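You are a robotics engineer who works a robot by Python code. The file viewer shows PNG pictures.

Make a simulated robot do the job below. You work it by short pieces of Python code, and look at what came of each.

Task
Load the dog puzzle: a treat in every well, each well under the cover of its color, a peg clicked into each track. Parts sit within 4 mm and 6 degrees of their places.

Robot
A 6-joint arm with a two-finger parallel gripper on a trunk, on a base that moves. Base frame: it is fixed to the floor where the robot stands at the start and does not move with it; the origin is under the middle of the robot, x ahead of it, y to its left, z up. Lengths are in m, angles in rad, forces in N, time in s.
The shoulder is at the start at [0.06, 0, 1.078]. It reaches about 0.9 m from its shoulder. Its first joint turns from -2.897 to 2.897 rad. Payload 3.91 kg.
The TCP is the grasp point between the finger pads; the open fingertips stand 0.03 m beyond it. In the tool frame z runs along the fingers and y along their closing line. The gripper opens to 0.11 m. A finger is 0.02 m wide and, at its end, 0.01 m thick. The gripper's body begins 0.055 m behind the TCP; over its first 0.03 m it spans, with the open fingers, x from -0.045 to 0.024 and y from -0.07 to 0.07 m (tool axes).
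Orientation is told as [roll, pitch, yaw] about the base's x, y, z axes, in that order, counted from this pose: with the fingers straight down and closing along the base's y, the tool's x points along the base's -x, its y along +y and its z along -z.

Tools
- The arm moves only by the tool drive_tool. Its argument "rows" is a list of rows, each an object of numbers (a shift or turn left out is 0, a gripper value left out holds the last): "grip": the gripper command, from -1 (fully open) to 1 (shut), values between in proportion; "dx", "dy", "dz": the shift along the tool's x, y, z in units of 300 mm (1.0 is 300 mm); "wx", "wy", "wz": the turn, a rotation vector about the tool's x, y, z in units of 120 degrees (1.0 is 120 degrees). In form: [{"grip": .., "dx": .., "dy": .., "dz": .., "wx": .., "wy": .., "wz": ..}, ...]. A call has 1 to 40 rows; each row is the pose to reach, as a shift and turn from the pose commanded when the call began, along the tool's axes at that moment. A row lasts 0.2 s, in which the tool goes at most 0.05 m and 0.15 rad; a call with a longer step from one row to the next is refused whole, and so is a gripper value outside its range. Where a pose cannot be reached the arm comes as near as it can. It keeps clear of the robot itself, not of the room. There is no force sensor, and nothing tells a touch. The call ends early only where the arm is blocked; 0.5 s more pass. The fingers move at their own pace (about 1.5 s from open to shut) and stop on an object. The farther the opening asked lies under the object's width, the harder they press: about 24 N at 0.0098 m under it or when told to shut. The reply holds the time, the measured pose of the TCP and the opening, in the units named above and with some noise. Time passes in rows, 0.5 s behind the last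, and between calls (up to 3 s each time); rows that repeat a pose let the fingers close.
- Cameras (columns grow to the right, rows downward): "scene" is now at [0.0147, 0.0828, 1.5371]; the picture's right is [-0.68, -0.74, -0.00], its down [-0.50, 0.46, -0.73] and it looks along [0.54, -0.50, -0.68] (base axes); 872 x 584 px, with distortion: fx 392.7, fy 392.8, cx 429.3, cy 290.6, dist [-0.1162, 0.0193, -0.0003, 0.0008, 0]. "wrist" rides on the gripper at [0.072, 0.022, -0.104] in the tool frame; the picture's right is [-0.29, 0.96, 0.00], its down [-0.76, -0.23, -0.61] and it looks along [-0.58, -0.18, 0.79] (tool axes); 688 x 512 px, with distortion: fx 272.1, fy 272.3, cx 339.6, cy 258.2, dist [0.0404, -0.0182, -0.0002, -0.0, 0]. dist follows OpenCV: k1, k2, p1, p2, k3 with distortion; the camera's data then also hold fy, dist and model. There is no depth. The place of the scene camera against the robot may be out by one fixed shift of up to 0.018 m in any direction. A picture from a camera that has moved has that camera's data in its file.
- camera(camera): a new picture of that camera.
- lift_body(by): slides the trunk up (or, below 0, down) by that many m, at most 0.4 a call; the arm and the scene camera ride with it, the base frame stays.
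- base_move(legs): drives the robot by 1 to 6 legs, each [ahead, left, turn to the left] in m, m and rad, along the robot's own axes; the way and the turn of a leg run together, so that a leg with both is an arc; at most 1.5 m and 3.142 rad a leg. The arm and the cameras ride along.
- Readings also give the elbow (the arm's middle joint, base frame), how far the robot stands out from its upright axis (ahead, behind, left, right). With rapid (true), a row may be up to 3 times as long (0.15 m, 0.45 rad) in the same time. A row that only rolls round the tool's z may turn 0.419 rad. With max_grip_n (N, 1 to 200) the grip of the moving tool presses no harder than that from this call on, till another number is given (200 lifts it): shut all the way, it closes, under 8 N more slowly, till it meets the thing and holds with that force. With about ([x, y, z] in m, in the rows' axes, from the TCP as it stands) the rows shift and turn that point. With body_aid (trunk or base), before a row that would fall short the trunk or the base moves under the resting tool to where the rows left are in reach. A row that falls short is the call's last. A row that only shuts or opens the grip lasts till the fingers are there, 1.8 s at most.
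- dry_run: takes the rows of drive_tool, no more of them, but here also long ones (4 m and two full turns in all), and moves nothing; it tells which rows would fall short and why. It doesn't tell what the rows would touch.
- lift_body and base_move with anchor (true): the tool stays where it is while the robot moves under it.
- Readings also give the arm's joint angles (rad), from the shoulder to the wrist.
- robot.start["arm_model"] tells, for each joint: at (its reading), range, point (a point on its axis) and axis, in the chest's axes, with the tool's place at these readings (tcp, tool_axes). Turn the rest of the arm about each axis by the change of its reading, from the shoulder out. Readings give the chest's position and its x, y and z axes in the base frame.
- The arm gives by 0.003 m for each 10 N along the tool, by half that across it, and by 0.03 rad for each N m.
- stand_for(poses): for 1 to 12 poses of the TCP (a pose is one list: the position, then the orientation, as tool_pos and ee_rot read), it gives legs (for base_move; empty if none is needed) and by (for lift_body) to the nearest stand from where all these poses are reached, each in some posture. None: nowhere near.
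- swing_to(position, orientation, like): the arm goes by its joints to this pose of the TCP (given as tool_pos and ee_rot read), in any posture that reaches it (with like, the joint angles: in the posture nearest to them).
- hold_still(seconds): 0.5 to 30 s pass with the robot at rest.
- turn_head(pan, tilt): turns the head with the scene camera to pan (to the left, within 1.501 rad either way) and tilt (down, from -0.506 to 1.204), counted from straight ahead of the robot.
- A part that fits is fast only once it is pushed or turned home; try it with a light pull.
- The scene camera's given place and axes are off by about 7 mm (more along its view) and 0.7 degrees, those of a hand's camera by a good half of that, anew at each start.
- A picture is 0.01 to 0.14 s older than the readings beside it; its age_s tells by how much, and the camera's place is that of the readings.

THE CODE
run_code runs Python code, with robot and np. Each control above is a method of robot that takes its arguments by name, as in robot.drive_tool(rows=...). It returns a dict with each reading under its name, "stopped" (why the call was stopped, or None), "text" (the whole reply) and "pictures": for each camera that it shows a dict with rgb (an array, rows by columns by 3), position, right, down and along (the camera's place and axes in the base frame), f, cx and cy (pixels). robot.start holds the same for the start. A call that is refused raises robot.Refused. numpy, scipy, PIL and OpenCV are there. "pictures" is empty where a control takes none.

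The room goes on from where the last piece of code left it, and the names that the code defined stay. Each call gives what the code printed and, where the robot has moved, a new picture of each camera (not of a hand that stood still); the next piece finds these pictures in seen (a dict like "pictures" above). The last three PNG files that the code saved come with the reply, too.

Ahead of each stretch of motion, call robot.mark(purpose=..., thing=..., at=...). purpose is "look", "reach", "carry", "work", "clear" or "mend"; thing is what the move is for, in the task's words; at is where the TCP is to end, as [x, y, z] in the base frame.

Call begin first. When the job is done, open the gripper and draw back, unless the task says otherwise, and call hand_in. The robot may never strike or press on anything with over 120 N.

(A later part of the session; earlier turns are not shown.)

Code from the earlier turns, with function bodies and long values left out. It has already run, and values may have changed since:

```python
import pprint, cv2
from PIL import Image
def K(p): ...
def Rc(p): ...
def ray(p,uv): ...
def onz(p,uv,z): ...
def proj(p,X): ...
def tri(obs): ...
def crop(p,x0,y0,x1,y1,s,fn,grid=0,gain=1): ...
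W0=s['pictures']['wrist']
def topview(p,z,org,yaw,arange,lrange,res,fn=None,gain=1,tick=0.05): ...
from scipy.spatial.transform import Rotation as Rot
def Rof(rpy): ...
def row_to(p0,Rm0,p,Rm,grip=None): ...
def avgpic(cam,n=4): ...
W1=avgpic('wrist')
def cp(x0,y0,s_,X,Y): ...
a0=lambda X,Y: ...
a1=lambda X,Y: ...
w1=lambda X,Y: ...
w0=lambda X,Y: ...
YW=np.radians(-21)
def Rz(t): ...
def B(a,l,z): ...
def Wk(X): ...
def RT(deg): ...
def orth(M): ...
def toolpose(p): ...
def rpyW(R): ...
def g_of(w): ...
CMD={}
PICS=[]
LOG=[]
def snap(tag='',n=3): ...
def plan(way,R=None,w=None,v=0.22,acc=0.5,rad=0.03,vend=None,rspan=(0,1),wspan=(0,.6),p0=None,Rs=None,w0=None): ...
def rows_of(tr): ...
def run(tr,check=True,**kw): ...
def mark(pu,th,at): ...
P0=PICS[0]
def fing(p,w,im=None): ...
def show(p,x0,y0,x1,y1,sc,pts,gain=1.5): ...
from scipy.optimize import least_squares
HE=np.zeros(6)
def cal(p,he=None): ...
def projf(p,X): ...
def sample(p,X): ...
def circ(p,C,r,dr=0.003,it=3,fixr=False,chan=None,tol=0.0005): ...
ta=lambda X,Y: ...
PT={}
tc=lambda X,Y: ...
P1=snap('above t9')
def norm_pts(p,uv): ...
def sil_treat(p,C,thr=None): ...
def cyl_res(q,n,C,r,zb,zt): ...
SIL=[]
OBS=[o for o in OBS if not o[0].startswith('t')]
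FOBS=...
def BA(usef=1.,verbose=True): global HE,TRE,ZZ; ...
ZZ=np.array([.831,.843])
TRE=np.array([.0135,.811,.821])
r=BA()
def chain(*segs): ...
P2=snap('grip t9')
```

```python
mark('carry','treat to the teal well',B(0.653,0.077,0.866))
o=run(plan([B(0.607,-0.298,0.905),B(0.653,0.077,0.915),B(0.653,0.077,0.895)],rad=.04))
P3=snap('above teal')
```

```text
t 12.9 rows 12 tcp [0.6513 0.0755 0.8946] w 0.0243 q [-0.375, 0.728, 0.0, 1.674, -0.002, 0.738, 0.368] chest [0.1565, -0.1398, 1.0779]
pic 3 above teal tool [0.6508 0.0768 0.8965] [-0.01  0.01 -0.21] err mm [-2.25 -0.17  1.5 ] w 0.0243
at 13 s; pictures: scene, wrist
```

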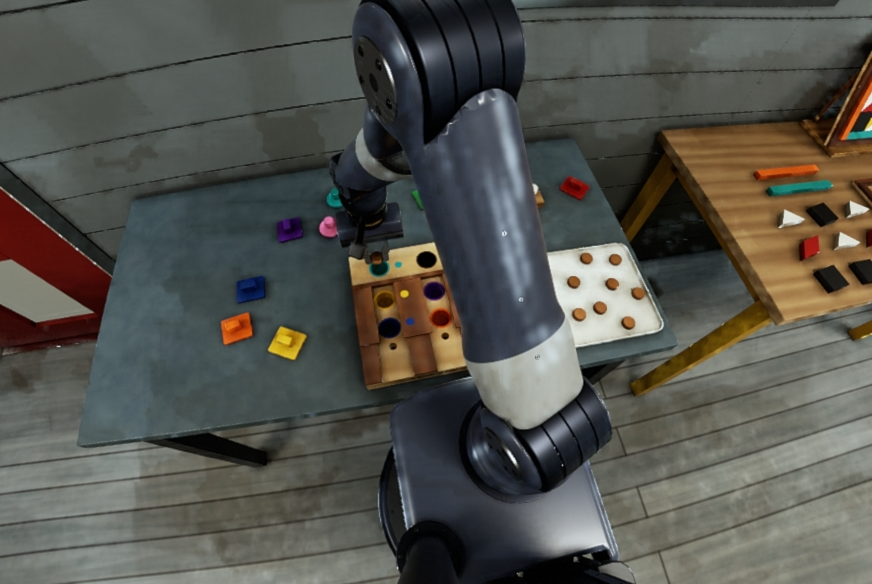

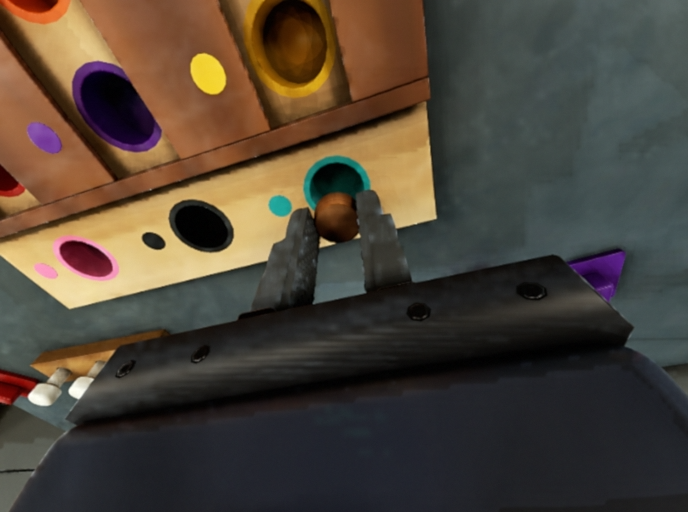

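```python
cols=[('teal','yellow','blue','hole1'),('black','purple','orange','hole2'),('pink','red','green','hole3')]
def model_init():
    for i,(c0,c1,c2,h) in enumerate(cols):
        l=0.0767-0.1005*i;da=0.0008*(1-i)
        for k,a,ll,z in [('w_'+c0,.652,l,0),('d_'+c0,.652,l-.040,0),('w_'+c1,.5755,l,0),('d_'+c1,.5755,l-.04,1),('w_'+c2,.5145,l,0),('d_'+c2,.5145,l-.04,1),(h,.4765,l,0)]:
            if k not in PT: PT[k]=B(a+da,ll,ZZ[z])
model_init()
def occl(p,uv):
    # gripper body / fingers in the wrist picture
    u,v=uv
    if v>335-(u-120)*0.195-4: return True
    return False
def addfeat(p,skip=(),only=None):
    q=cal(p)
    for k in [k for k in PT if k[0] in 'dwh']:
        if k in skip or (only and k not in only): continue
        r={'d':.008,'w':.021,'h':.007}[k[0]]
        if (PT[k]-q['position'])@q['along']<.03: continue
        uv=projf(q,PT[k]);c_=(PT[k]-q['position'])@Rc(q)
        if np.hypot(*c_[:2])/c_[2]>1.6 or not(8<uv[0]<680 and 8<uv[1]<504) or occl(p,uv): continue
        c=circ(q,PT[k],r,dr=.0025 if k[0]!='w' else .002,tol=.0005)
        if c is None: continue
        good=c['inl']>(.8 if k[0]!='w' else .6) and abs(c['r']-r)<.0007 and np.linalg.norm(c['C']-PT[k])<.004
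        print(' ',k,Wk(c['C']),round(c['r'],4),round(c['inl'],2),'ok' if good else '--')
        if good: OBS.append((k,p,c['uv'],.3 if k[0]!='w' else .4))
addfeat(P3);addfeat(P2)
for k in '5678':
    uv=sil_treat(P2,PT['t'+k]);SIL.append(('t'+k,P2,uv,norm_pts(P2,uv)))
r=BA();print(r[3]*1e3)
```

```text
d_pink [ 0.6492 -0.1588  0.8329] 0.0077 0.96 --
  d_black [ 0.6498 -0.061   0.8329] 0.0075 1.0 ok
  w_pink [ 0.6474 -0.121   0.8329] 0.019 0.46 --
  d_purple [ 0.5744 -0.0611  0.8434] 0.0078 1.0 ok
  w_black [ 0.6499 -0.0218  0.8329] 0.0212 1.0 ok
  w_teal [0.655  0.0763 0.8329] 0.0216 0.3 --
  d_teal [0.6504 0.0373 0.8329] 0.0076 0.92 ok
  w_yellow [0.5749 0.0773 0.8329] 0.0216 0.52 --
  d_yellow [0.5748 0.0374 0.8434] 0.0079 1.0 ok
  w_purple [ 0.5746 -0.0214  0.8329] 0.0213 0.71 ok
HE mm [-3.2325  0.7187  2.2799] deg [-0.1731  0.1083 -0.3472] sd [0.8354 0.3342 1.4878] [0.0871 0.057  0.0549]
floor,lip [0.8306 0.8415] treat r,zb,zt [0.0134 0.8063 0.8146] gap,hw [0.0012 0.0093] sd [1.5391 1.5665 0.0531 1.5457 1.5399 0.4544 0.2927]
rms 0.1911576592492063 0.2911495711407628 0.43882543622839765 max dp 0.0013606053691760987
d_black [ 0.6515 -0.0641  0.8306]
d_green [ 0.5141 -0.1639  0.8415]
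d_orange [ 0.5139 -0.0639  0.8415]
d_pink [ 0.6514 -0.1638  0.8306]
d_purple [ 0.5748 -0.0638  0.8415]
d_red [ 0.575  -0.1639  0.8415]
d_teal [0.6516 0.0362 0.8306]
d_yellow [0.575  0.0364 0.8415]
hole3 [ 0.476  -0.1243  0.8306]
w_black [ 0.6515 -0.0239  0.8306]
w_pink [ 0.6514 -0.124   0.8306]
w_purple [ 0.5749 -0.0236  0.8306]
t1 [ 0.4325 -0.3951  0.8104]
t2 [ 0.4768 -0.3504  0.8104]
t3 [ 0.472  -0.3017  0.8104]
t4 [ 0.4907 -0.447   0.8104]
t5 [ 0.5243 -0.4003  0.8104]
t6 [ 0.5457 -0.3194  0.8104]
t7 [ 0.5807 -0.4348  0.8104]
t8 [ 0.5966 -0.3707  0.8104]
t9 [ 0.608  -0.2996  0.8104]
[[ 0.1475  1.3606  0.0142]
 [-0.0261 -0.0904  0.0023]
 [ 0.0814 -0.471  -0.2844]
 [ 0.0511 -0.0526  0.0504]
 [-0.9467  0.0708 -0.1887]
 [-0.5618  0.1327  0.1077]]
at 13 s; pictures: none, as the robot has not moved
```

```python
for i in range(4):
    p=robot.camera(camera='wrist')['pictures']['wrist'];tp,tR=toolpose(p);print(Wk(tp),rpyW(tR),p['age_s'])
p=seen['wrist'];print(Wk(toolpose(p)[0]),rpyW(toolpose(p)[1]))
print(o['pictures'].keys())
if 'wrist' in o['pictures']:
    p=o['pictures']['wrist'];print(Wk(toolpose(p)[0]),rpyW(toolpose(p)[1]),o['ee_rot'])
for L in LOG: print(Wk(L['tool_pos']),L['ee_rot'],L['chest position'],L['robot x, y, heading'],L['trunk travel left (down, up)'])
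```

```text
[0.6508 0.0768 0.8965] [-0.0064  0.0052 -0.2074] 0.025
[0.6508 0.0768 0.8965] [-0.0064  0.0052 -0.2074] 0.025
[0.6508 0.0768 0.8965] [-0.0064  0.0052 -0.2074] 0.025
[0.6508 0.0768 0.8965] [-0.0064  0.0052 -0.2074] 0.025
[0.6508 0.0768 0.8965] [-0.0064  0.0052 -0.2074]
dict_keys([])
[ 0.5214 -0.355   0.971 ] [0.001, -0.001, -0.368] [0.1553, -0.14, 1.0788] [0.1502, -0.1429, -0.368] [-0.518, 0.072]
[ 0.6068 -0.2983  0.878 ] [0.001, -0.001, -0.368] [0.1556, -0.14, 1.0788] [0.1502, -0.1429, -0.368] [-0.518, 0.072]
[ 0.6062 -0.3013  0.8394] [0.001, -0.001, -0.368] [0.1557, -0.1401, 1.0788] [0.1502, -0.143, -0.368] [-0.518, 0.072]
[0.6513 0.0755 0.8946] [0.0, 0.001, -0.368] [0.1565, -0.1398, 1.0779] [0.1502, -0.1429, -0.368] [-0.518, 0.072]
at 13 s; pictures: none, as the robot has not moved
```

```python
ims=[topview(cal(p),0.806,(0,0),YW,(0.39,0.65),(-0.49,-0.24),0.0004,tick=.02) for p in (P0,P1)]
Image.fromarray(np.hstack(ims)).save('a.png')
```

```text
at 13 s; pictures: a.png
```

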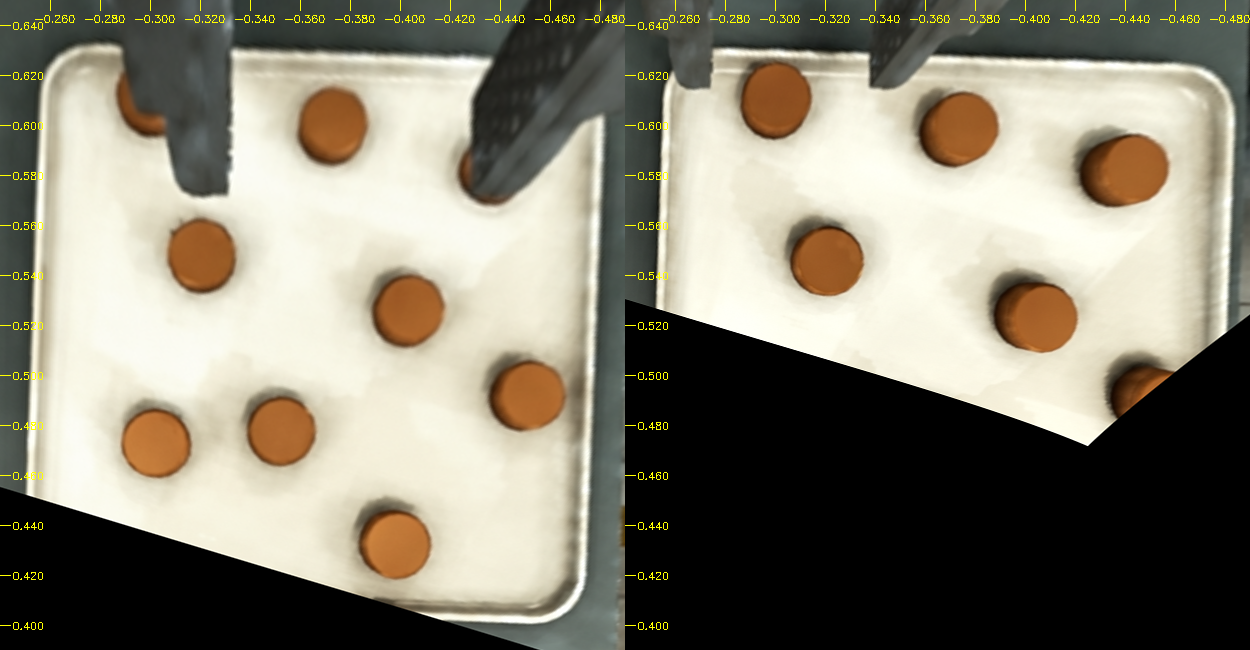

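```python
WO=0.037
mark('carry','treat to the teal well',B(0.6515,0.0762,0.863))
o=run(chain(dict(way=[B(0.6515,0.0762,0.863)],vend=.15),WO))
P4=snap('released teal')
```

```text
t 14.0 rows 4 tcp [0.6524 0.0777 0.8653] w 0.0373 q [-0.377, 0.801, 0.0, 1.674, -0.002, 0.667, 0.372] chest [0.1566, -0.1398, 1.0779]
pic 4 released teal tool [0.652  0.0769 0.8646] [-0.19  0.2  -0.11] err mm [0.53 0.72 1.62] w 0.0373
at 14 s; pictures: scene, wrist
```

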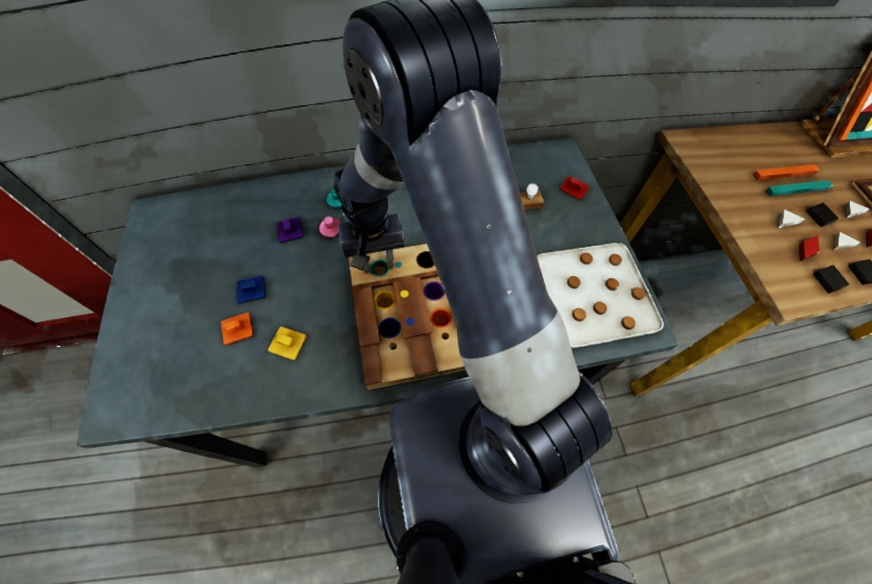

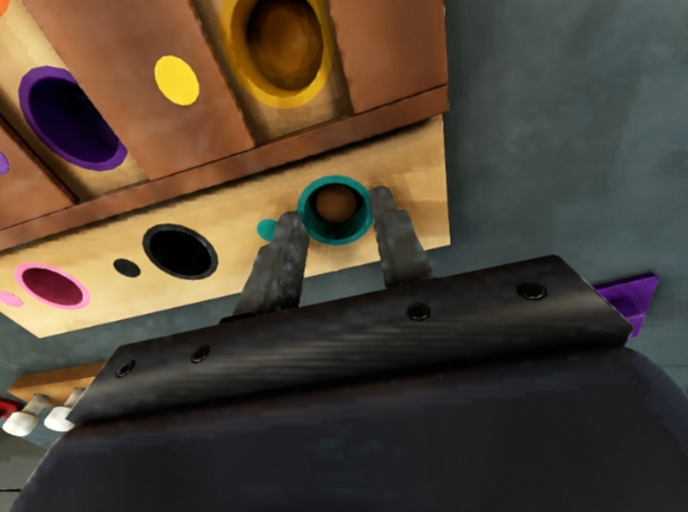

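```python
def cw(): return Wk(CMD['p'])
def get_treat(k,yaw):
    t=Wk(PT[k]);c=cw();T=B(t[0],t[1],0.8375)
    mark('reach','treat',T)
    o=run(chain(dict(way=[B(c[0],c[1],.90),B(t[0],t[1],.90),T],R=RT(yaw),w=WO,rad=.035,vend=.2,rspan=(.12,.85),wspan=(.2,.6)),0.021))
    p=snap('grip '+k)
    if not 0.0225<o['width']<0.0275: raise RuntimeError('no treat')
    return p
def put_treat(c_,yaw,wrel,da=0.):
    t=Wk(PT['w_'+c_]);c=cw();T=B(t[0]+da,t[1],0.863)
    mark('carry','treat to the %s well'%c_,T)
    o=run(chain(dict(way=[B(c[0],c[1],.905),B(t[0]+da,t[1],.905),T],R=RT(yaw),rad=.035,vend=.15,rspan=(.15,.8)),wrel))
    return snap('released '+c_)
addfeat(P4)
pa=get_treat('t8',0);pb=put_treat('black',0,WO)
Image.fromarray(np.hstack([show(pa,240,140,440,300,3,[],1.2),show(pb,240,140,440,300,3,[],1.4)])).save('a.png')
```

```text
d_black [ 0.6525 -0.0636  0.8306] 0.0077 1.0 ok
  w_pink [ 0.6502 -0.1244  0.8306] 0.0194 0.47 --
  w_black [ 0.6524 -0.0237  0.8306] 0.0215 1.0 ok
  w_teal [0.6511 0.0765 0.8329] 0.0211 0.73 ok
  d_teal [0.6523 0.0362 0.8306] 0.0076 0.6 --
  w_yellow [0.5762 0.0766 0.8329] 0.0214 0.5 --
  d_yellow [0.5762 0.0363 0.8415] 0.0079 1.0 ok
  w_purple [ 0.5762 -0.0235  0.8306] 0.0216 0.64 ok
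t 19.0 rows 17 tcp [ 0.5982 -0.37    0.839 ] w 0.0246 q [0.698, 0.906, 0.0, 1.573, -0.003, 0.663, -0.703] chest [0.1558, -0.1415, 1.0775]
pic 5 grip t8 tool [ 0.5973 -0.3704  0.8388] [-0.16  0.28 -0.02] err mm [0.71 0.26 1.31] w 0.0246
t 23.1 rows 15 tcp [ 0.6517 -0.0218  0.8648] w 0.0366 q [-0.143, 0.764, 0.0, 1.763, -0.003, 0.616, 0.138] chest [0.1562, -0.1403, 1.0775]
pic 6 released black tool [ 0.6491 -0.0223  0.8645] [-0.18  0.39  0.06] err mm [-2.35  1.62  1.48] w 0.0366
at 23 s; pictures: scene, wrist, a.png
```

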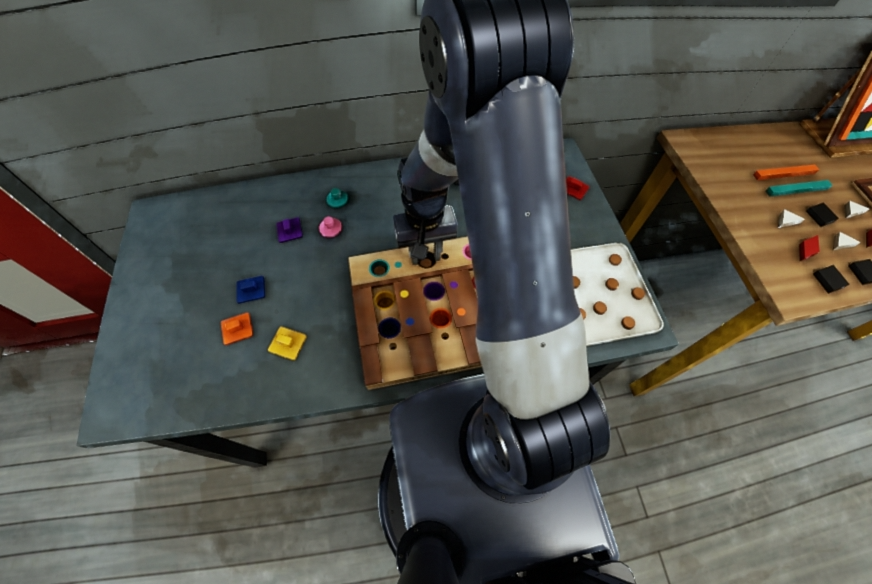

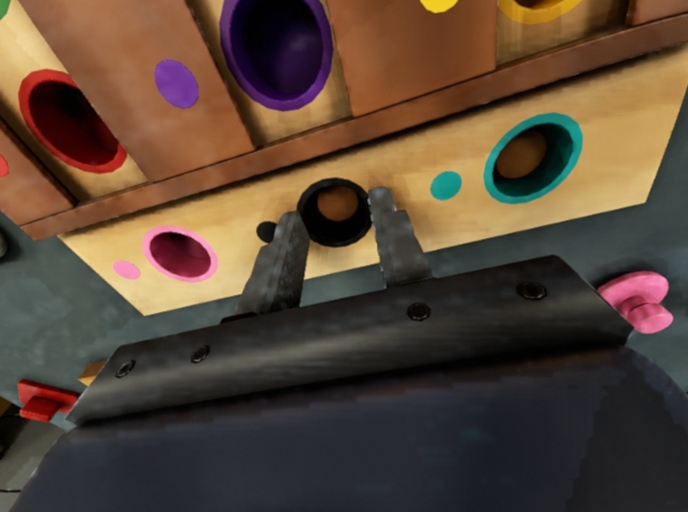

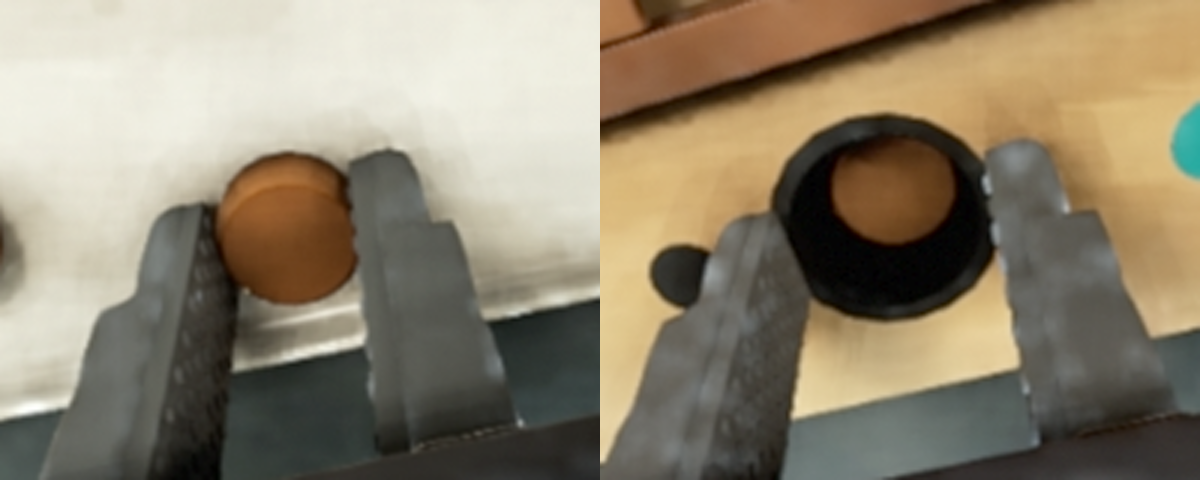

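```python
addfeat(pb)
pa=get_treat('t1',0);pb=put_treat('pink',0,WO);addfeat(pb)
pc=get_treat('t6',-90)
Image.fromarray(np.hstack([show(x,240,140,440,300,2,[],1.3) for x in (pa,pb,pc)])).save('a.png')
```

```text
d_pink [ 0.651  -0.1641  0.8306] 0.0079 1.0 ok
  d_black [ 0.6505 -0.064   0.8306] 0.0076 0.6 --
  w_pink [ 0.6509 -0.124   0.8306] 0.0219 1.0 --
  d_purple [ 0.5742 -0.064   0.8415] 0.0079 1.0 ok
  w_black [ 0.6505 -0.0239  0.8306] 0.0216 0.73 ok
  w_teal [0.651  0.0756 0.8329] 0.0193 0.56 --
  d_teal [0.6503 0.0362 0.8306] 0.0077 1.0 ok
  w_purple [ 0.5741 -0.0241  0.8306] 0.0217 0.69 --
  w_red [ 0.5745 -0.122   0.8329] 0.0213 0.6 --
t 27.6 rows 16 tcp [ 0.4325 -0.3958  0.8388] w 0.0245 q [1.051, 0.789, 0.0, 1.873, -0.009, 0.48, -1.052] chest [0.1548, -0.1407, 1.0783]
pic 7 grip t1 tool [ 0.4315 -0.3962  0.8391] [-0.11  0.29 -0.11] err mm [-0.99 -1.15  1.58] w 0.0245
t 31.1 rows 15 tcp [ 0.6518 -0.1231  0.8644] w 0.0367 q [0.106, 0.764, 0.0, 1.768, -0.005, 0.606, -0.11] chest [0.1548, -0.141, 1.078]
pic 8 released pink tool [ 0.6514 -0.1231  0.8646] [-0.2  -0.08 -0.1 ] err mm [-0.02  0.87  1.58] w 0.0367
  d_red [ 0.5756 -0.1647  0.8415] 0.0079 1.0 ok
  d_pink [ 0.6522 -0.1651  0.8306] 0.0077 0.63 --
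  d_black [ 0.6523 -0.0642  0.8306] 0.0078 1.0 ok
  w_pink [ 0.65   -0.1248  0.8306] 0.0197 0.54 --
  w_black [ 0.6522 -0.0241  0.8306] 0.0218 1.0 --
  d_teal [0.6522 0.0362 0.8306] 0.0078 0.62 --
  w_red [ 0.5757 -0.1241  0.8329] 0.0214 0.58 --
t 35.1 rows 17 tcp [ 0.5468 -0.3192  0.8372] w 0.0247 q [0.689, 0.806, 0.0, 1.827, 0.003, 0.51, 0.871] chest [0.1543, -0.1415, 1.078]
pic 9 grip t6 tool [ 0.5459 -0.3194  0.8382] [ -0.15   0.2  -90.2 ] err mm [0.27 0.04 0.7 ] w 0.0247
at 35 s; pictures: scene, wrist, a.png
```

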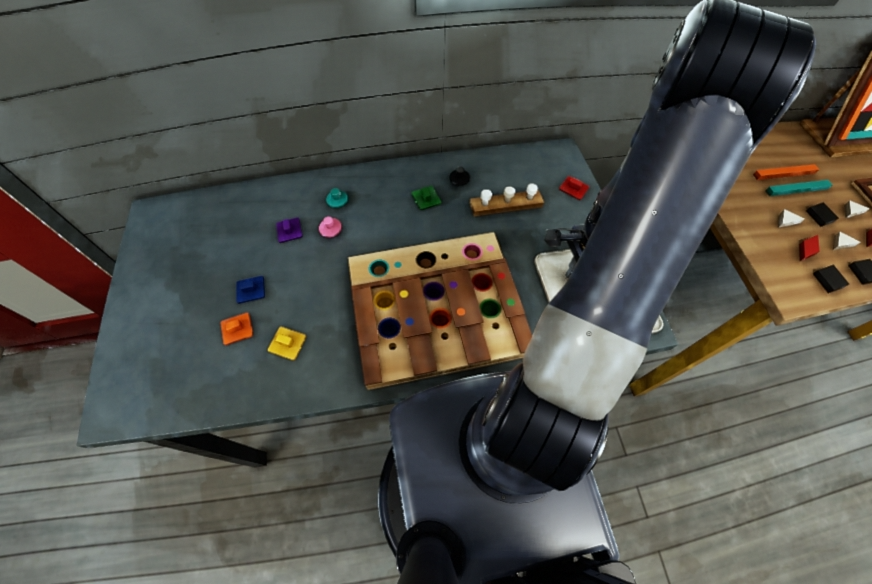

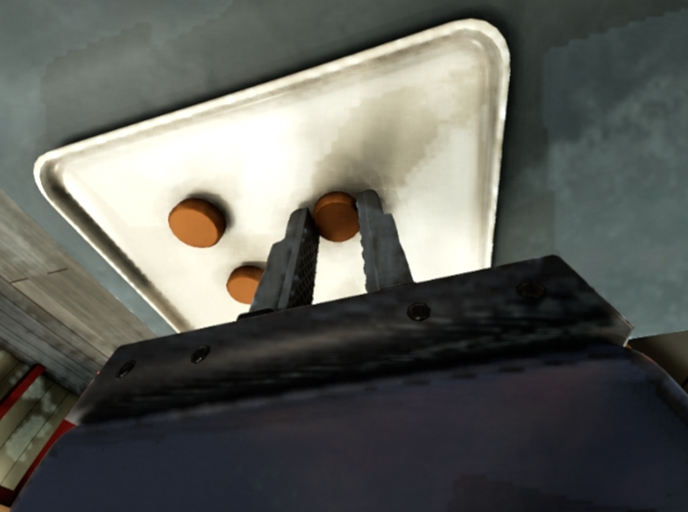

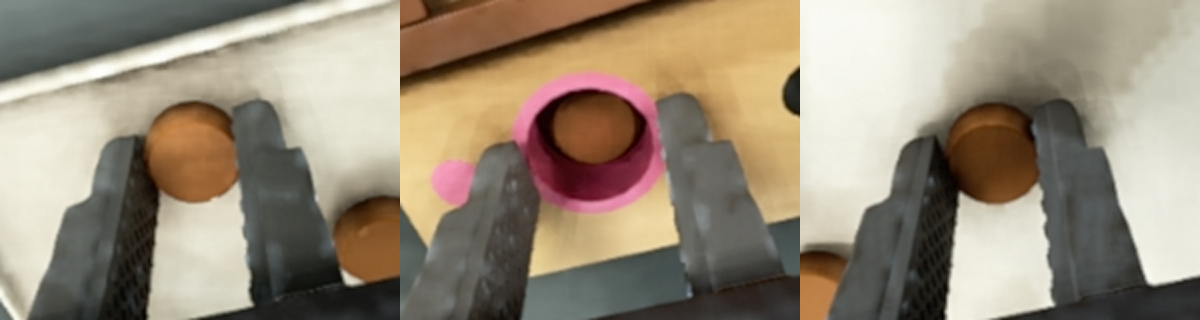

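```python
for i,(c0,c1,c2,h) in enumerate(cols):
    l=0.0762-0.1001*i
    for k,a,ll,z in [('w_'+c0,.6515,l,0),('d_'+c0,.6515,l-.040,0),('w_'+c1,.575,l,0),('d_'+c1,.575,l-.04,1),('w_'+c2,.514,l,0),('d_'+c2,.514,l-.04,1),(h,.476,l,0)]:
        PT[k]=B(a,ll,ZZ[z])
pb=put_treat('blue',-90,WO);addfeat(pb)
topview(cal(PICS[6]),0.8415,(0,0),YW,(0.55,0.70),(-0.17,0.13),0.00025,'a.png',tick=.01,gain=1.4)
```

```text
t 39.2 rows 16 tcp [0.513  0.0777 0.8651] w 0.0367 q [-0.541, 0.632, 0.0, 2.091, 0.005, 0.419, 2.1] chest [0.1569, -0.1403, 1.0782]
pic 10 released blue tool [0.5137 0.0769 0.8655] [ -0.12   0.03 -90.09] err mm [-0.27  0.68  2.5 ] w 0.0367
  w_teal [0.6529 0.0764 0.8306] 0.0216 0.96 ok
  d_teal [0.653  0.0363 0.8306] 0.0078 1.0 ok
  w_yellow [0.5742 0.0752 0.8306] 0.0198 0.57 --
  d_yellow [0.5766 0.0362 0.8415] 0.0081 1.0 ok
  w_blue [0.5154 0.0762 0.8306] 0.0216 0.6 --
  d_blue [0.5156 0.0362 0.8415] 0.0079 1.0 ok
  hole1 [0.4779 0.0759 0.8306] 0.0076 0.59 --
at 39 s; pictures: scene, wrist, a.png
```

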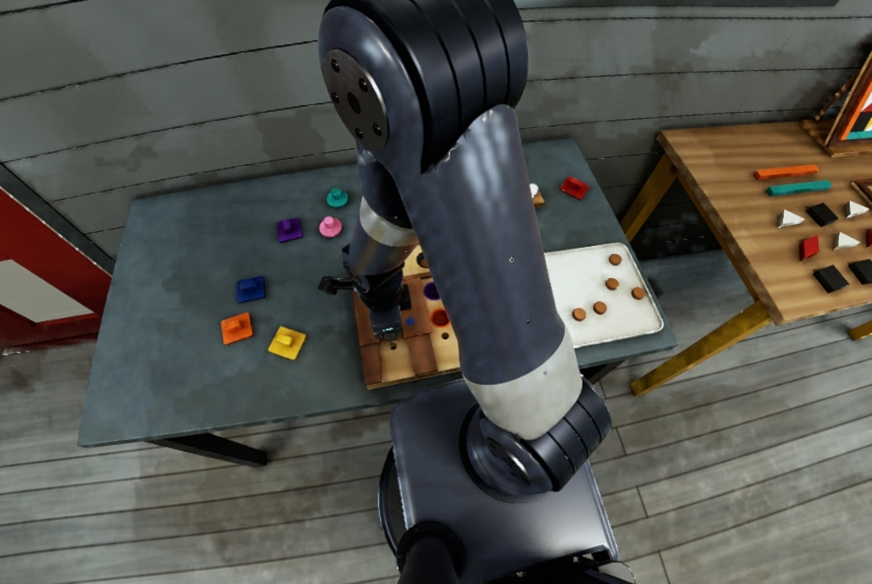

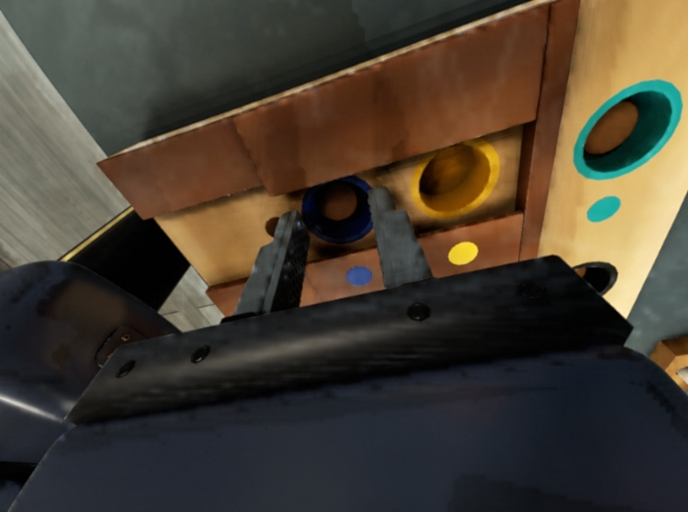

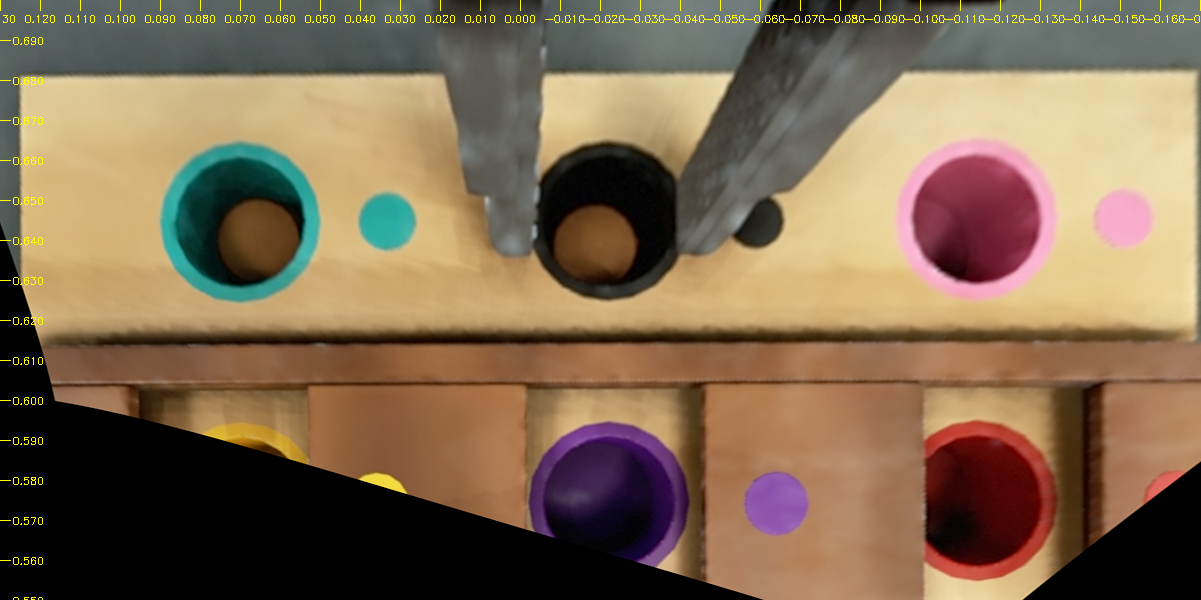

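```python
out=[]
for k,c_,wr,da in [('t3','orange',WO,0),('t2','green',WO,0),('t4','red',0.030,-0.001)]:
    pa=get_treat(k,-90);pb=put_treat(c_,-90,wr,da);addfeat(pb)
    out.append(np.vstack([show(x,240,140,440,300,2,[],1.4) for x in (pa,pb)]))
Image.fromarray(np.hstack(out)).save('a.png')
```

```text
t 43.4 rows 15 tcp [ 0.4715 -0.3021  0.8386] w 0.0248 q [0.798, 0.737, 0.0, 2.042, -0.002, 0.367, 0.766] chest [0.1562, -0.14, 1.0783]
pic 11 grip t3 tool [ 0.4713 -0.302   0.8383] [ -0.19   0.2  -90.18] err mm [-0.72 -0.28  0.82] w 0.0248
t 46.5 rows 14 tcp [ 0.5145 -0.0226  0.8648] w 0.0365 q [-0.209, 0.6, 0.0, 2.201, 0.007, 0.344, 1.766] chest [0.1551, -0.14, 1.0772]
pic 12 released orange tool [ 0.514  -0.0223  0.8645] [ -0.26   0.11 -90.2 ] err mm [-0.01  1.59  1.47] w 0.0365
  d_black [ 0.6528 -0.0636  0.8306] 0.0077 1.0 ok
  d_orange [ 0.5149 -0.0638  0.8415] 0.0079 1.0 ok
  d_purple [ 0.5762 -0.0636  0.8415] 0.008 1.0 ok
  w_black [ 0.6527 -0.0235  0.8306] 0.0217 0.91 ok
  d_yellow [0.5761 0.0366 0.8415] 0.0079 0.86 ok
  d_blue [0.5151 0.0366 0.8415] 0.0079 1.0 ok
  w_purple [ 0.5761 -0.0235  0.8306] 0.0217 0.8 --
  w_orange [ 0.5124 -0.0239  0.8306] 0.0197 0.43 --
  hole2 [ 0.4774 -0.0239  0.8306] 0.0079 0.59 --
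t 50.0 rows 14 tcp [ 0.4772 -0.3509  0.8375] w 0.0246 q [0.885, 0.775, 0.0, 1.918, 0.009, 0.445, 0.672] chest [0.1557, -0.1415, 1.0789]
pic 13 grip t2 tool [ 0.4762 -0.3503  0.8384] [  0.15   0.11 -90.12] err mm [-0.6   0.14  0.91] w 0.0246
t 52.7 rows 12 tcp [ 0.5133 -0.122   0.8643] w 0.0368 q [0.171, 0.597, 0.0, 2.213, 0.002, 0.33, 1.393] chest [0.156, -0.1411, 1.0785]
pic 14 released green tool [ 0.5124 -0.1224  0.8642] [  0.09   0.08 -90.22] err mm [-1.6   1.61  1.17] w 0.0368
  d_green [ 0.5148 -0.1639  0.8415] 0.0078 1.0 ok
  d_red [ 0.5759 -0.1639  0.8415] 0.0078 0.98 ok
  d_pink [ 0.6526 -0.164   0.8306] 0.0079 1.0 ok
  w_pink [ 0.6525 -0.1239  0.8306] 0.0219 0.89 --
  d_orange [ 0.5149 -0.0638  0.8415] 0.0079 1.0 ok
  d_purple [ 0.576  -0.0638  0.8415] 0.0079 0.86 ok
  hole3 [ 0.4768 -0.1237  0.8306] 0.0074 0.59 --
  w_red [ 0.5759 -0.1238  0.8306] 0.0217 0.78 --
  w_green [ 0.512  -0.1236  0.8306] 0.0193 0.52 --
t 56.3 rows 14 tcp [ 0.4908 -0.4473  0.8373] w 0.0248 q [0.997, 0.887, 0.0, 1.618, 0.003, 0.637, 0.564] chest [0.1556, -0.1415, 1.0768]
pic 15 grip t4 tool [ 0.4904 -0.4458  0.8382] [ -0.03   0.22 -90.05] err mm [-0.33  1.25  0.74] w 0.0248
t 59.6 rows 15 tcp [ 0.575  -0.1227  0.8628] w 0.0304 q [0.14, 0.667, 0.0, 2.019, 0.003, 0.456, 1.422] chest [0.1565, -0.1402, 1.0776]
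pic 16 released red tool [ 0.5757 -0.123   0.8632] [ -0.06   0.08 -90.13] err mm [1.69 0.97 0.22] w 0.0304
  d_green [ 0.5144 -0.1634  0.8415] 0.0107 0.36 --
  d_red [ 0.5773 -0.1642  0.8415] 0.0078 0.77 --
  d_pink [ 0.654  -0.164   0.8306] 0.0079 1.0 ok
  d_black [ 0.6537 -0.0637  0.8306] 0.0078 0.68 --
  w_pink [ 0.6514 -0.1227  0.8306] 0.0199 0.38 --
  d_orange [ 0.5161 -0.0639  0.8415] 0.0078 1.0 ok
  d_purple [ 0.5773 -0.0638  0.8415] 0.0079 1.0 ok
  hole3 [ 0.4781 -0.124   0.8306] 0.0073 1.0 ok
  w_orange [ 0.514  -0.0237  0.8306] 0.0196 0.38 --
  hole2 [ 0.4784 -0.0241  0.8306] 0.0074 1.0 ok
  w_red [ 0.573  -0.1238  0.8306] 0.0188 0.38 --
  w_green [ 0.514  -0.1245  0.8306] 0.0199 0.52 --
at 60 s; pictures: scene, wrist, a.png
```

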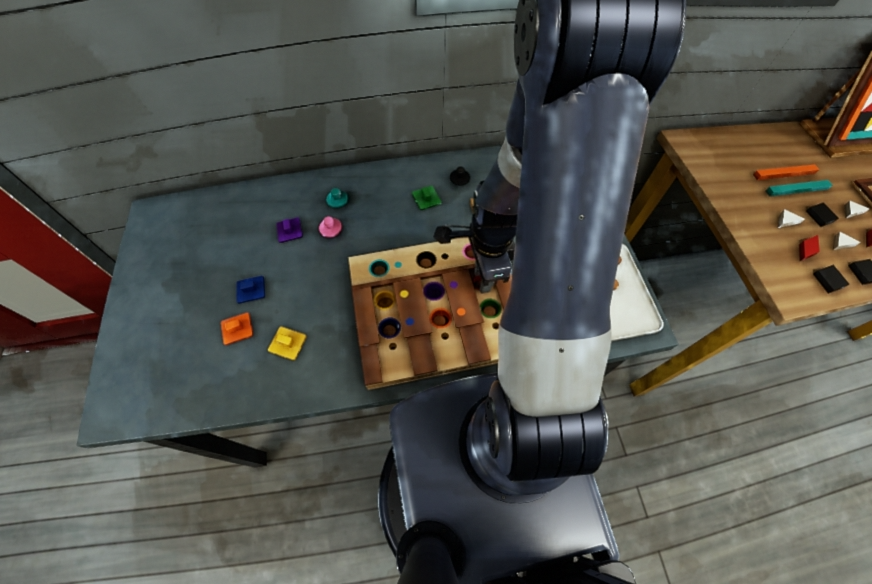

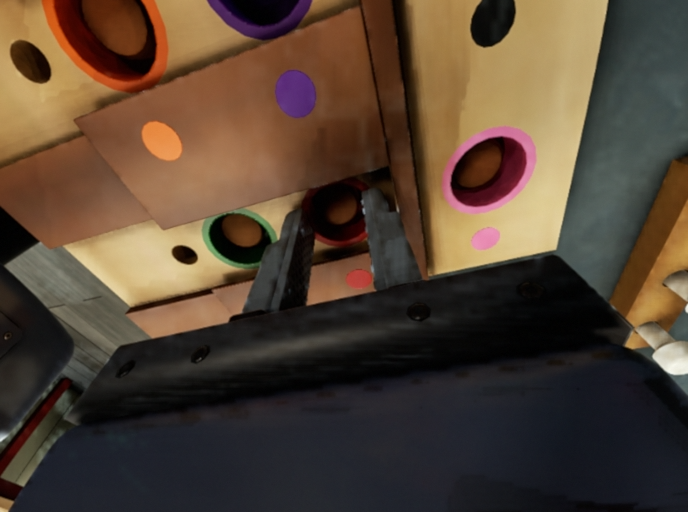

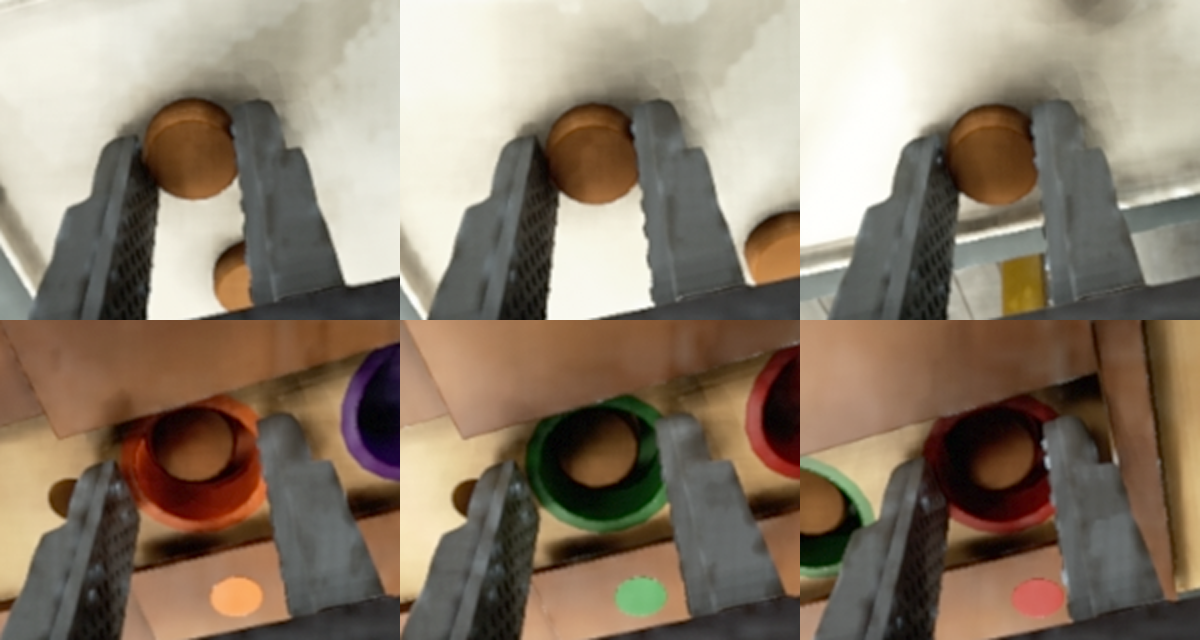

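```python
out=[]
for k,c_,wr,da in [('t5','yellow',0.030,-0.0005),('t7','purple',0.030,-0.0005)]:
    pa=get_treat(k,-90);pb=put_treat(c_,-90,wr,da);addfeat(pb)
    out.append(np.vstack([show(x,240,140,440,300,2,[],1.4) for x in (pa,pb)]))
Image.fromarray(np.hstack(out)).save('a.png')
```

```text
t 63.1 rows 13 tcp [ 0.5243 -0.3993  0.839 ] w 0.0244 q [0.869, 0.859, 0.0, 1.682, 0.0, 0.6, 0.693] chest [0.156, -0.1412, 1.0786]
pic 17 grip t5 tool [ 0.5249 -0.3993  0.8402] [ -0.1    0.23 -90.08] err mm [0.64 0.97 2.65] w 0.0244
t 67.6 rows 18 tcp [0.5742 0.0784 0.8645] w 0.0309 q [-0.457, 0.7, 0.0, 1.918, 0.0, 0.525, 2.019] chest [0.1566, -0.1397, 1.0774]
pic 18 released yellow tool [0.5742 0.0789 0.8651] [ -0.16   0.06 -90.13] err mm [-0.26  2.7   2.08] w 0.0309
  w_teal [0.6536 0.0772 0.8306] 0.0217 1.0 ok
  d_teal [0.6536 0.0372 0.8306] 0.0077 1.0 ok
  w_yellow [0.5741 0.0762 0.8306] 0.0198 0.44 --
  d_yellow [0.577  0.037  0.8415] 0.008 0.97 ok
  w_blue [0.5139 0.0765 0.8306] 0.0199 0.56 --
  d_blue [0.5114 0.0365 0.8415] 0.0108 0.39 --
  hole1 [0.478  0.0771 0.8306] 0.0073 1.0 ok
t 72.5 rows 18 tcp [ 0.5811 -0.4355  0.839 ] w 0.0248 q [0.824, 0.96, 0.0, 1.443, 0.0, 0.742, 0.738] chest [0.1557, -0.1403, 1.0757]
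pic 19 grip t7 tool [ 0.5819 -0.4347  0.8386] [ -0.08   0.15 -90.09] err mm [1.21 0.12 1.14] w 0.0248
t 76.9 rows 17 tcp [ 0.5746 -0.0235  0.8629] w 0.0299 q [-0.169, 0.665, 0.0, 2.018, 0.002, 0.463, 1.73] chest [0.1565, -0.1412, 1.0802]
pic 20 released purple tool [ 0.5737 -0.0228  0.864 ] [ -0.3    0.02 -90.14] err mm [-0.82  1.08  0.99] w 0.0299
  d_black [ 0.6525 -0.0628  0.8306] 0.0077 1.0 ok
  d_orange [ 0.5131 -0.0627  0.8415] 0.0111 0.27 --
  d_purple [ 0.576  -0.0629  0.8415] 0.008 0.88 ok
  w_black [ 0.6524 -0.0227  0.8306] 0.0216 1.0 ok
  d_teal [0.6524 0.0372 0.8306] 0.0078 0.64 --
  d_yellow [0.576  0.0372 0.8415] 0.0079 1.0 ok
  w_blue [0.5151 0.0771 0.8306] 0.0217 0.58 --
  d_blue [0.515  0.0372 0.8415] 0.0079 1.0 ok
  hole1 [0.4773 0.0771 0.8306] 0.0074 1.0 ok
  w_purple [ 0.5731 -0.0228  0.8306] 0.0197 0.36 --
  w_orange [ 0.5127 -0.0243  0.8306] 0.02 0.38 --
  hole2 [ 0.4769 -0.0227  0.8306] 0.0073 1.0 ok
at 77 s; pictures: scene, wrist, a.png
```

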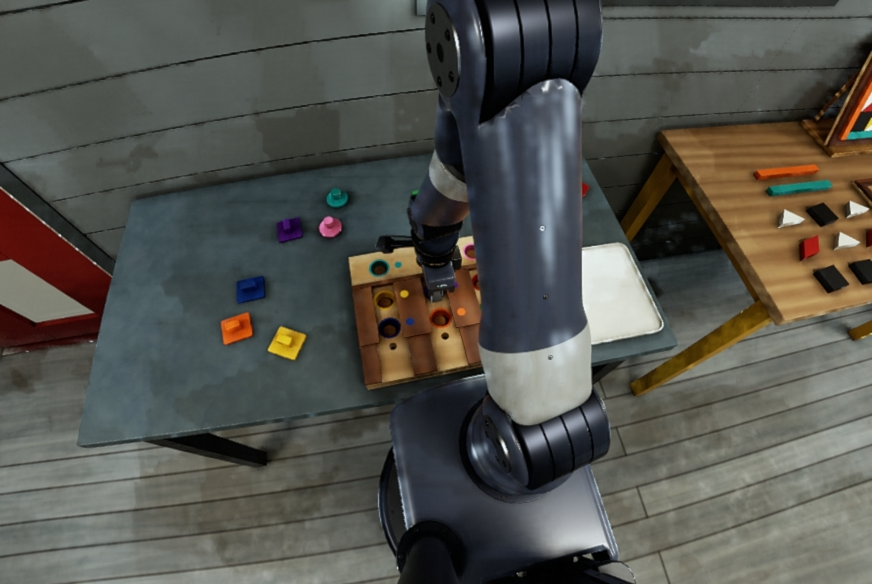

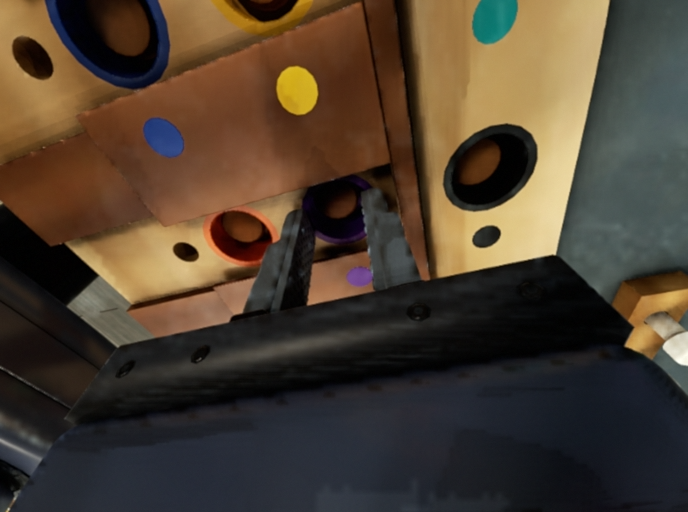

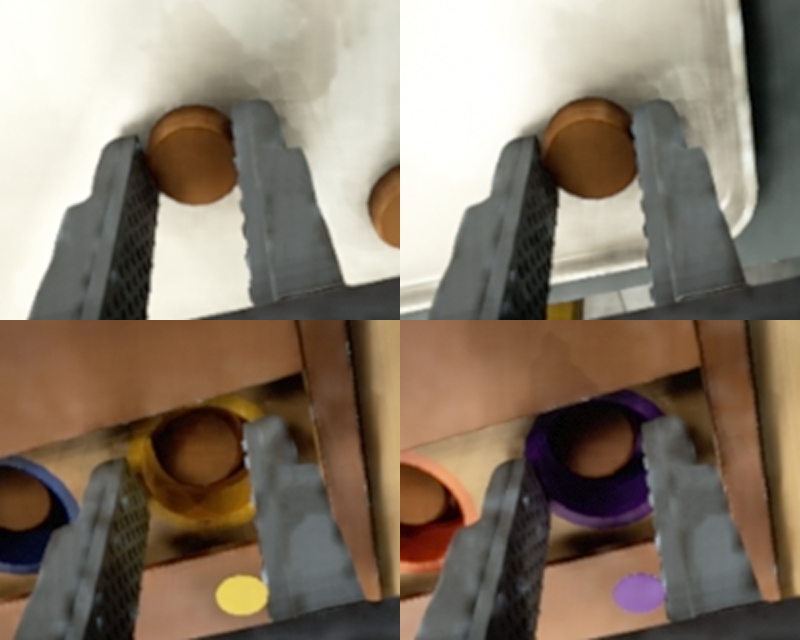

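```python
from scipy.sparse import lil_matrix
lip=lambda k:k in('d_green','d_red','d_orange','d_purple','d_yellow','d_blue')
def BA2():
    global HE,ZZ
    ob=[o for o in OBS if o[1] is not W1 and (o[0][0]!='w' or o[0] in('w_black','w_teal'))]
    names=sorted({o[0] for o in ob});pics=[];[pics.append(o[1]) for o in ob if not any(o[1] is q for q in pics)]
    ix={id(q):i for i,q in enumerate(pics)}
    x0=np.r_[HE,ZZ,.0012,.0095,np.concatenate([PT[k][:2] for k in names]),np.zeros(6*len(pics))];n0=10+2*len(names)
    def f(x,parts=False):
        he=x[:6];zf,zl,gap,hw=x[6:10];P=dict(zip(names,x[10:n0].reshape(-1,2)));dp=x[n0:].reshape(-1,6)
        Q=[cal(dict(q,tp=q['tp']+d[:3],tR=Rot.from_rotvec(d[3:]).as_matrix()@q['tR']),he) for q,d in zip(pics,dp)]
        r1=np.concatenate([(projf(Q[ix[id(p)]],np.r_[P[k],zl if lip(k) else zf])-uv)/.15 for k,p,uv,sg in ob])
        q=cal(P0,he);r3=np.concatenate([(projf(q,P0['tp']+P0['tR']@np.array([sx*hw,sy*(w/2+gap),.03]))-uv)/.6 for w,sy,sx,uv in FOBS])
        r4=np.r_[he[:3]/.004,he[3:]/.007,(hw-.01)/.001,(gap-.001)/.002,(dp/np.array([.0007]*3+[.001]*3)).ravel()]
        if parts: return r1,r3,dp
        return np.r_[r1,r3,r4]
    so=least_squares(f,x0,loss='soft_l1',x_scale=.001);x=so.x;sd=np.sqrt(np.diag(np.linalg.pinv(so.jac.T@so.jac)))
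    HE=x[:6];ZZ=x[6:8];r1,r3,dp=f(x,True)
    print('HE',HE[:3]*1e3,np.degrees(HE[3:]),'sd',sd[:3]*1e3,np.degrees(sd[3:6]),'\nZZ',ZZ,sd[6:8],'gap hw',x[8:10],'rms px',r1.std()*.15,r3*.6)
    for k,v in zip(names,x[10:n0].reshape(-1,2)): PT[k]=np.r_[v,ZZ[int(lip(k))]];print(k,Wk(PT[k]))
    for q,d in zip(pics,dp):
        q['tp2']=q['tp']+d[:3];q['tR2']=Rot.from_rotvec(d[3:]).as_matrix()@q['tR']
        print('%-16s'%q['tag'],'dp',(Wk(d[:3])*1e3).round(1),np.degrees(Wk(d[3:])).round(2),'true-cmd',(Wk(q['tp2']-q['cmd'][0])*1e3).round(1),np.degrees(Wk(Rot.from_matrix(q['tR2']@q['cmd'][1].T).as_rotvec())).round(2))
BA2()
FOBS+=[(.0243,-1,1,cp(230,150,5,392,288)),(.0243,1,1,cp(230,150,5,629,220))]
```

```text
HE [-4.1978  0.4696  3.0889] [-0.0129  0.0791 -0.3233] sd [0.3799 0.2682 0.7575] [0.0632 0.0672 0.078 ] 
ZZ [0.8294 0.8404] [0.0008 0.0008] gap hw [0.0009 0.0092] rms px 0.04068653328615485 [ 0.0559 -0.365  -0.451   0.2946 -0.1997  0.041   0.1541 -0.1625  0.8326 -0.0661]
d_black [ 0.6526 -0.0641  0.8294]
d_blue [0.5151 0.036  0.8404]
d_green [ 0.5148 -0.1642  0.8404]
d_orange [ 0.5149 -0.064   0.8404]
d_pink [ 0.6527 -0.1644  0.8294]
d_purple [ 0.5761 -0.0641  0.8404]
d_red [ 0.576  -0.1642  0.8404]
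d_teal [0.6526 0.0361 0.8294]
d_yellow [0.5761 0.036  0.8404]
hole1 [0.4772 0.076  0.8294]
hole2 [ 0.477  -0.024   0.8294]
hole3 [ 0.4768 -0.1241  0.8294]
w_black [ 0.6526 -0.0241  0.8294]
w_teal [0.6526 0.076  0.8294]
above tray       dp [-0.2  0.4  0.8] [ 0.03 -0.    0.05] true-cmd [ 0.8 -1.1  1.4] [-0.08 -0.03 -0.2 ]
above t9         dp [ 0.4 -1.2  0.2] [-0.   -0.   -0.01] true-cmd [0.6 0.2 1.2] [-0.08  0.07 -0.18]
above teal       dp [ 0.7 -0.1 -0.2] [0.   0.01 0.09] true-cmd [-1.6 -0.3  1.3] [-0.01  0.01 -0.11]
released teal    dp [-0.6  0.2  0.4] [0.01 0.01 0.  ] true-cmd [-0.   0.9  2.1] [-0.17  0.21 -0.1 ]
released black   dp [1.4 0.1 0.1] [ 0.01 -0.02 -0.12] true-cmd [-0.9  1.7  1.5] [-0.17  0.37 -0.06]
released pink    dp [-0.2  0.4 -0.5] [ 0.   -0.01 -0.03] true-cmd [-0.2  1.3  1. ] [-0.2  -0.09 -0.13]
released blue    dp [-0.2  0.4 -0.1] [ 0.    0.01 -0.  ] true-cmd [-0.5  1.   2.4] [ 0.04  0.13 -0.1 ]
released orange  dp [ 0.2  0.1 -0.2] [-0.    0.01 -0.01] true-cmd [0.2 1.7 1.2] [ 0.11  0.27 -0.21]
released green   dp [0.2 0.3 0. ] [0.01 0.02 0.02] true-cmd [-1.4  2.   1.2] [ 0.09 -0.06 -0.2 ]
released red     dp [-1.   0.4 -0. ] [ 0.03  0.03 -0.05] true-cmd [0.7 1.3 0.2] [ 0.11  0.08 -0.17]
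released yellow  dp [-0.7 -0.7 -0.3] [-0.    0.01  0.01] true-cmd [-1.   2.   1.8] [ 0.06  0.17 -0.12]
released purple  dp [ 0.3 -0.6 -0. ] [-0.02 -0.01  0.02] true-cmd [-0.5  0.5  1. ] [ 0.    0.29 -0.12]
at 77 s; pictures: none, as the robot has not moved
```

```python
def cal2(p): return cal(dict(p,tp=p.get('tp2',p['tp']),tR=p.get('tR2',p['tR'])))
crop(PICS[12],0,0,320,340,4,'a.png',20,gain=1.5)
crop(PICS[14],0,0,320,340,4,'b.png',20,gain=1.5)
crop(PICS[16],0,90,290,345,5,'c.png',20,gain=1.5)
```

```text
at 77 s; pictures: a.png, b.png, c.png
```

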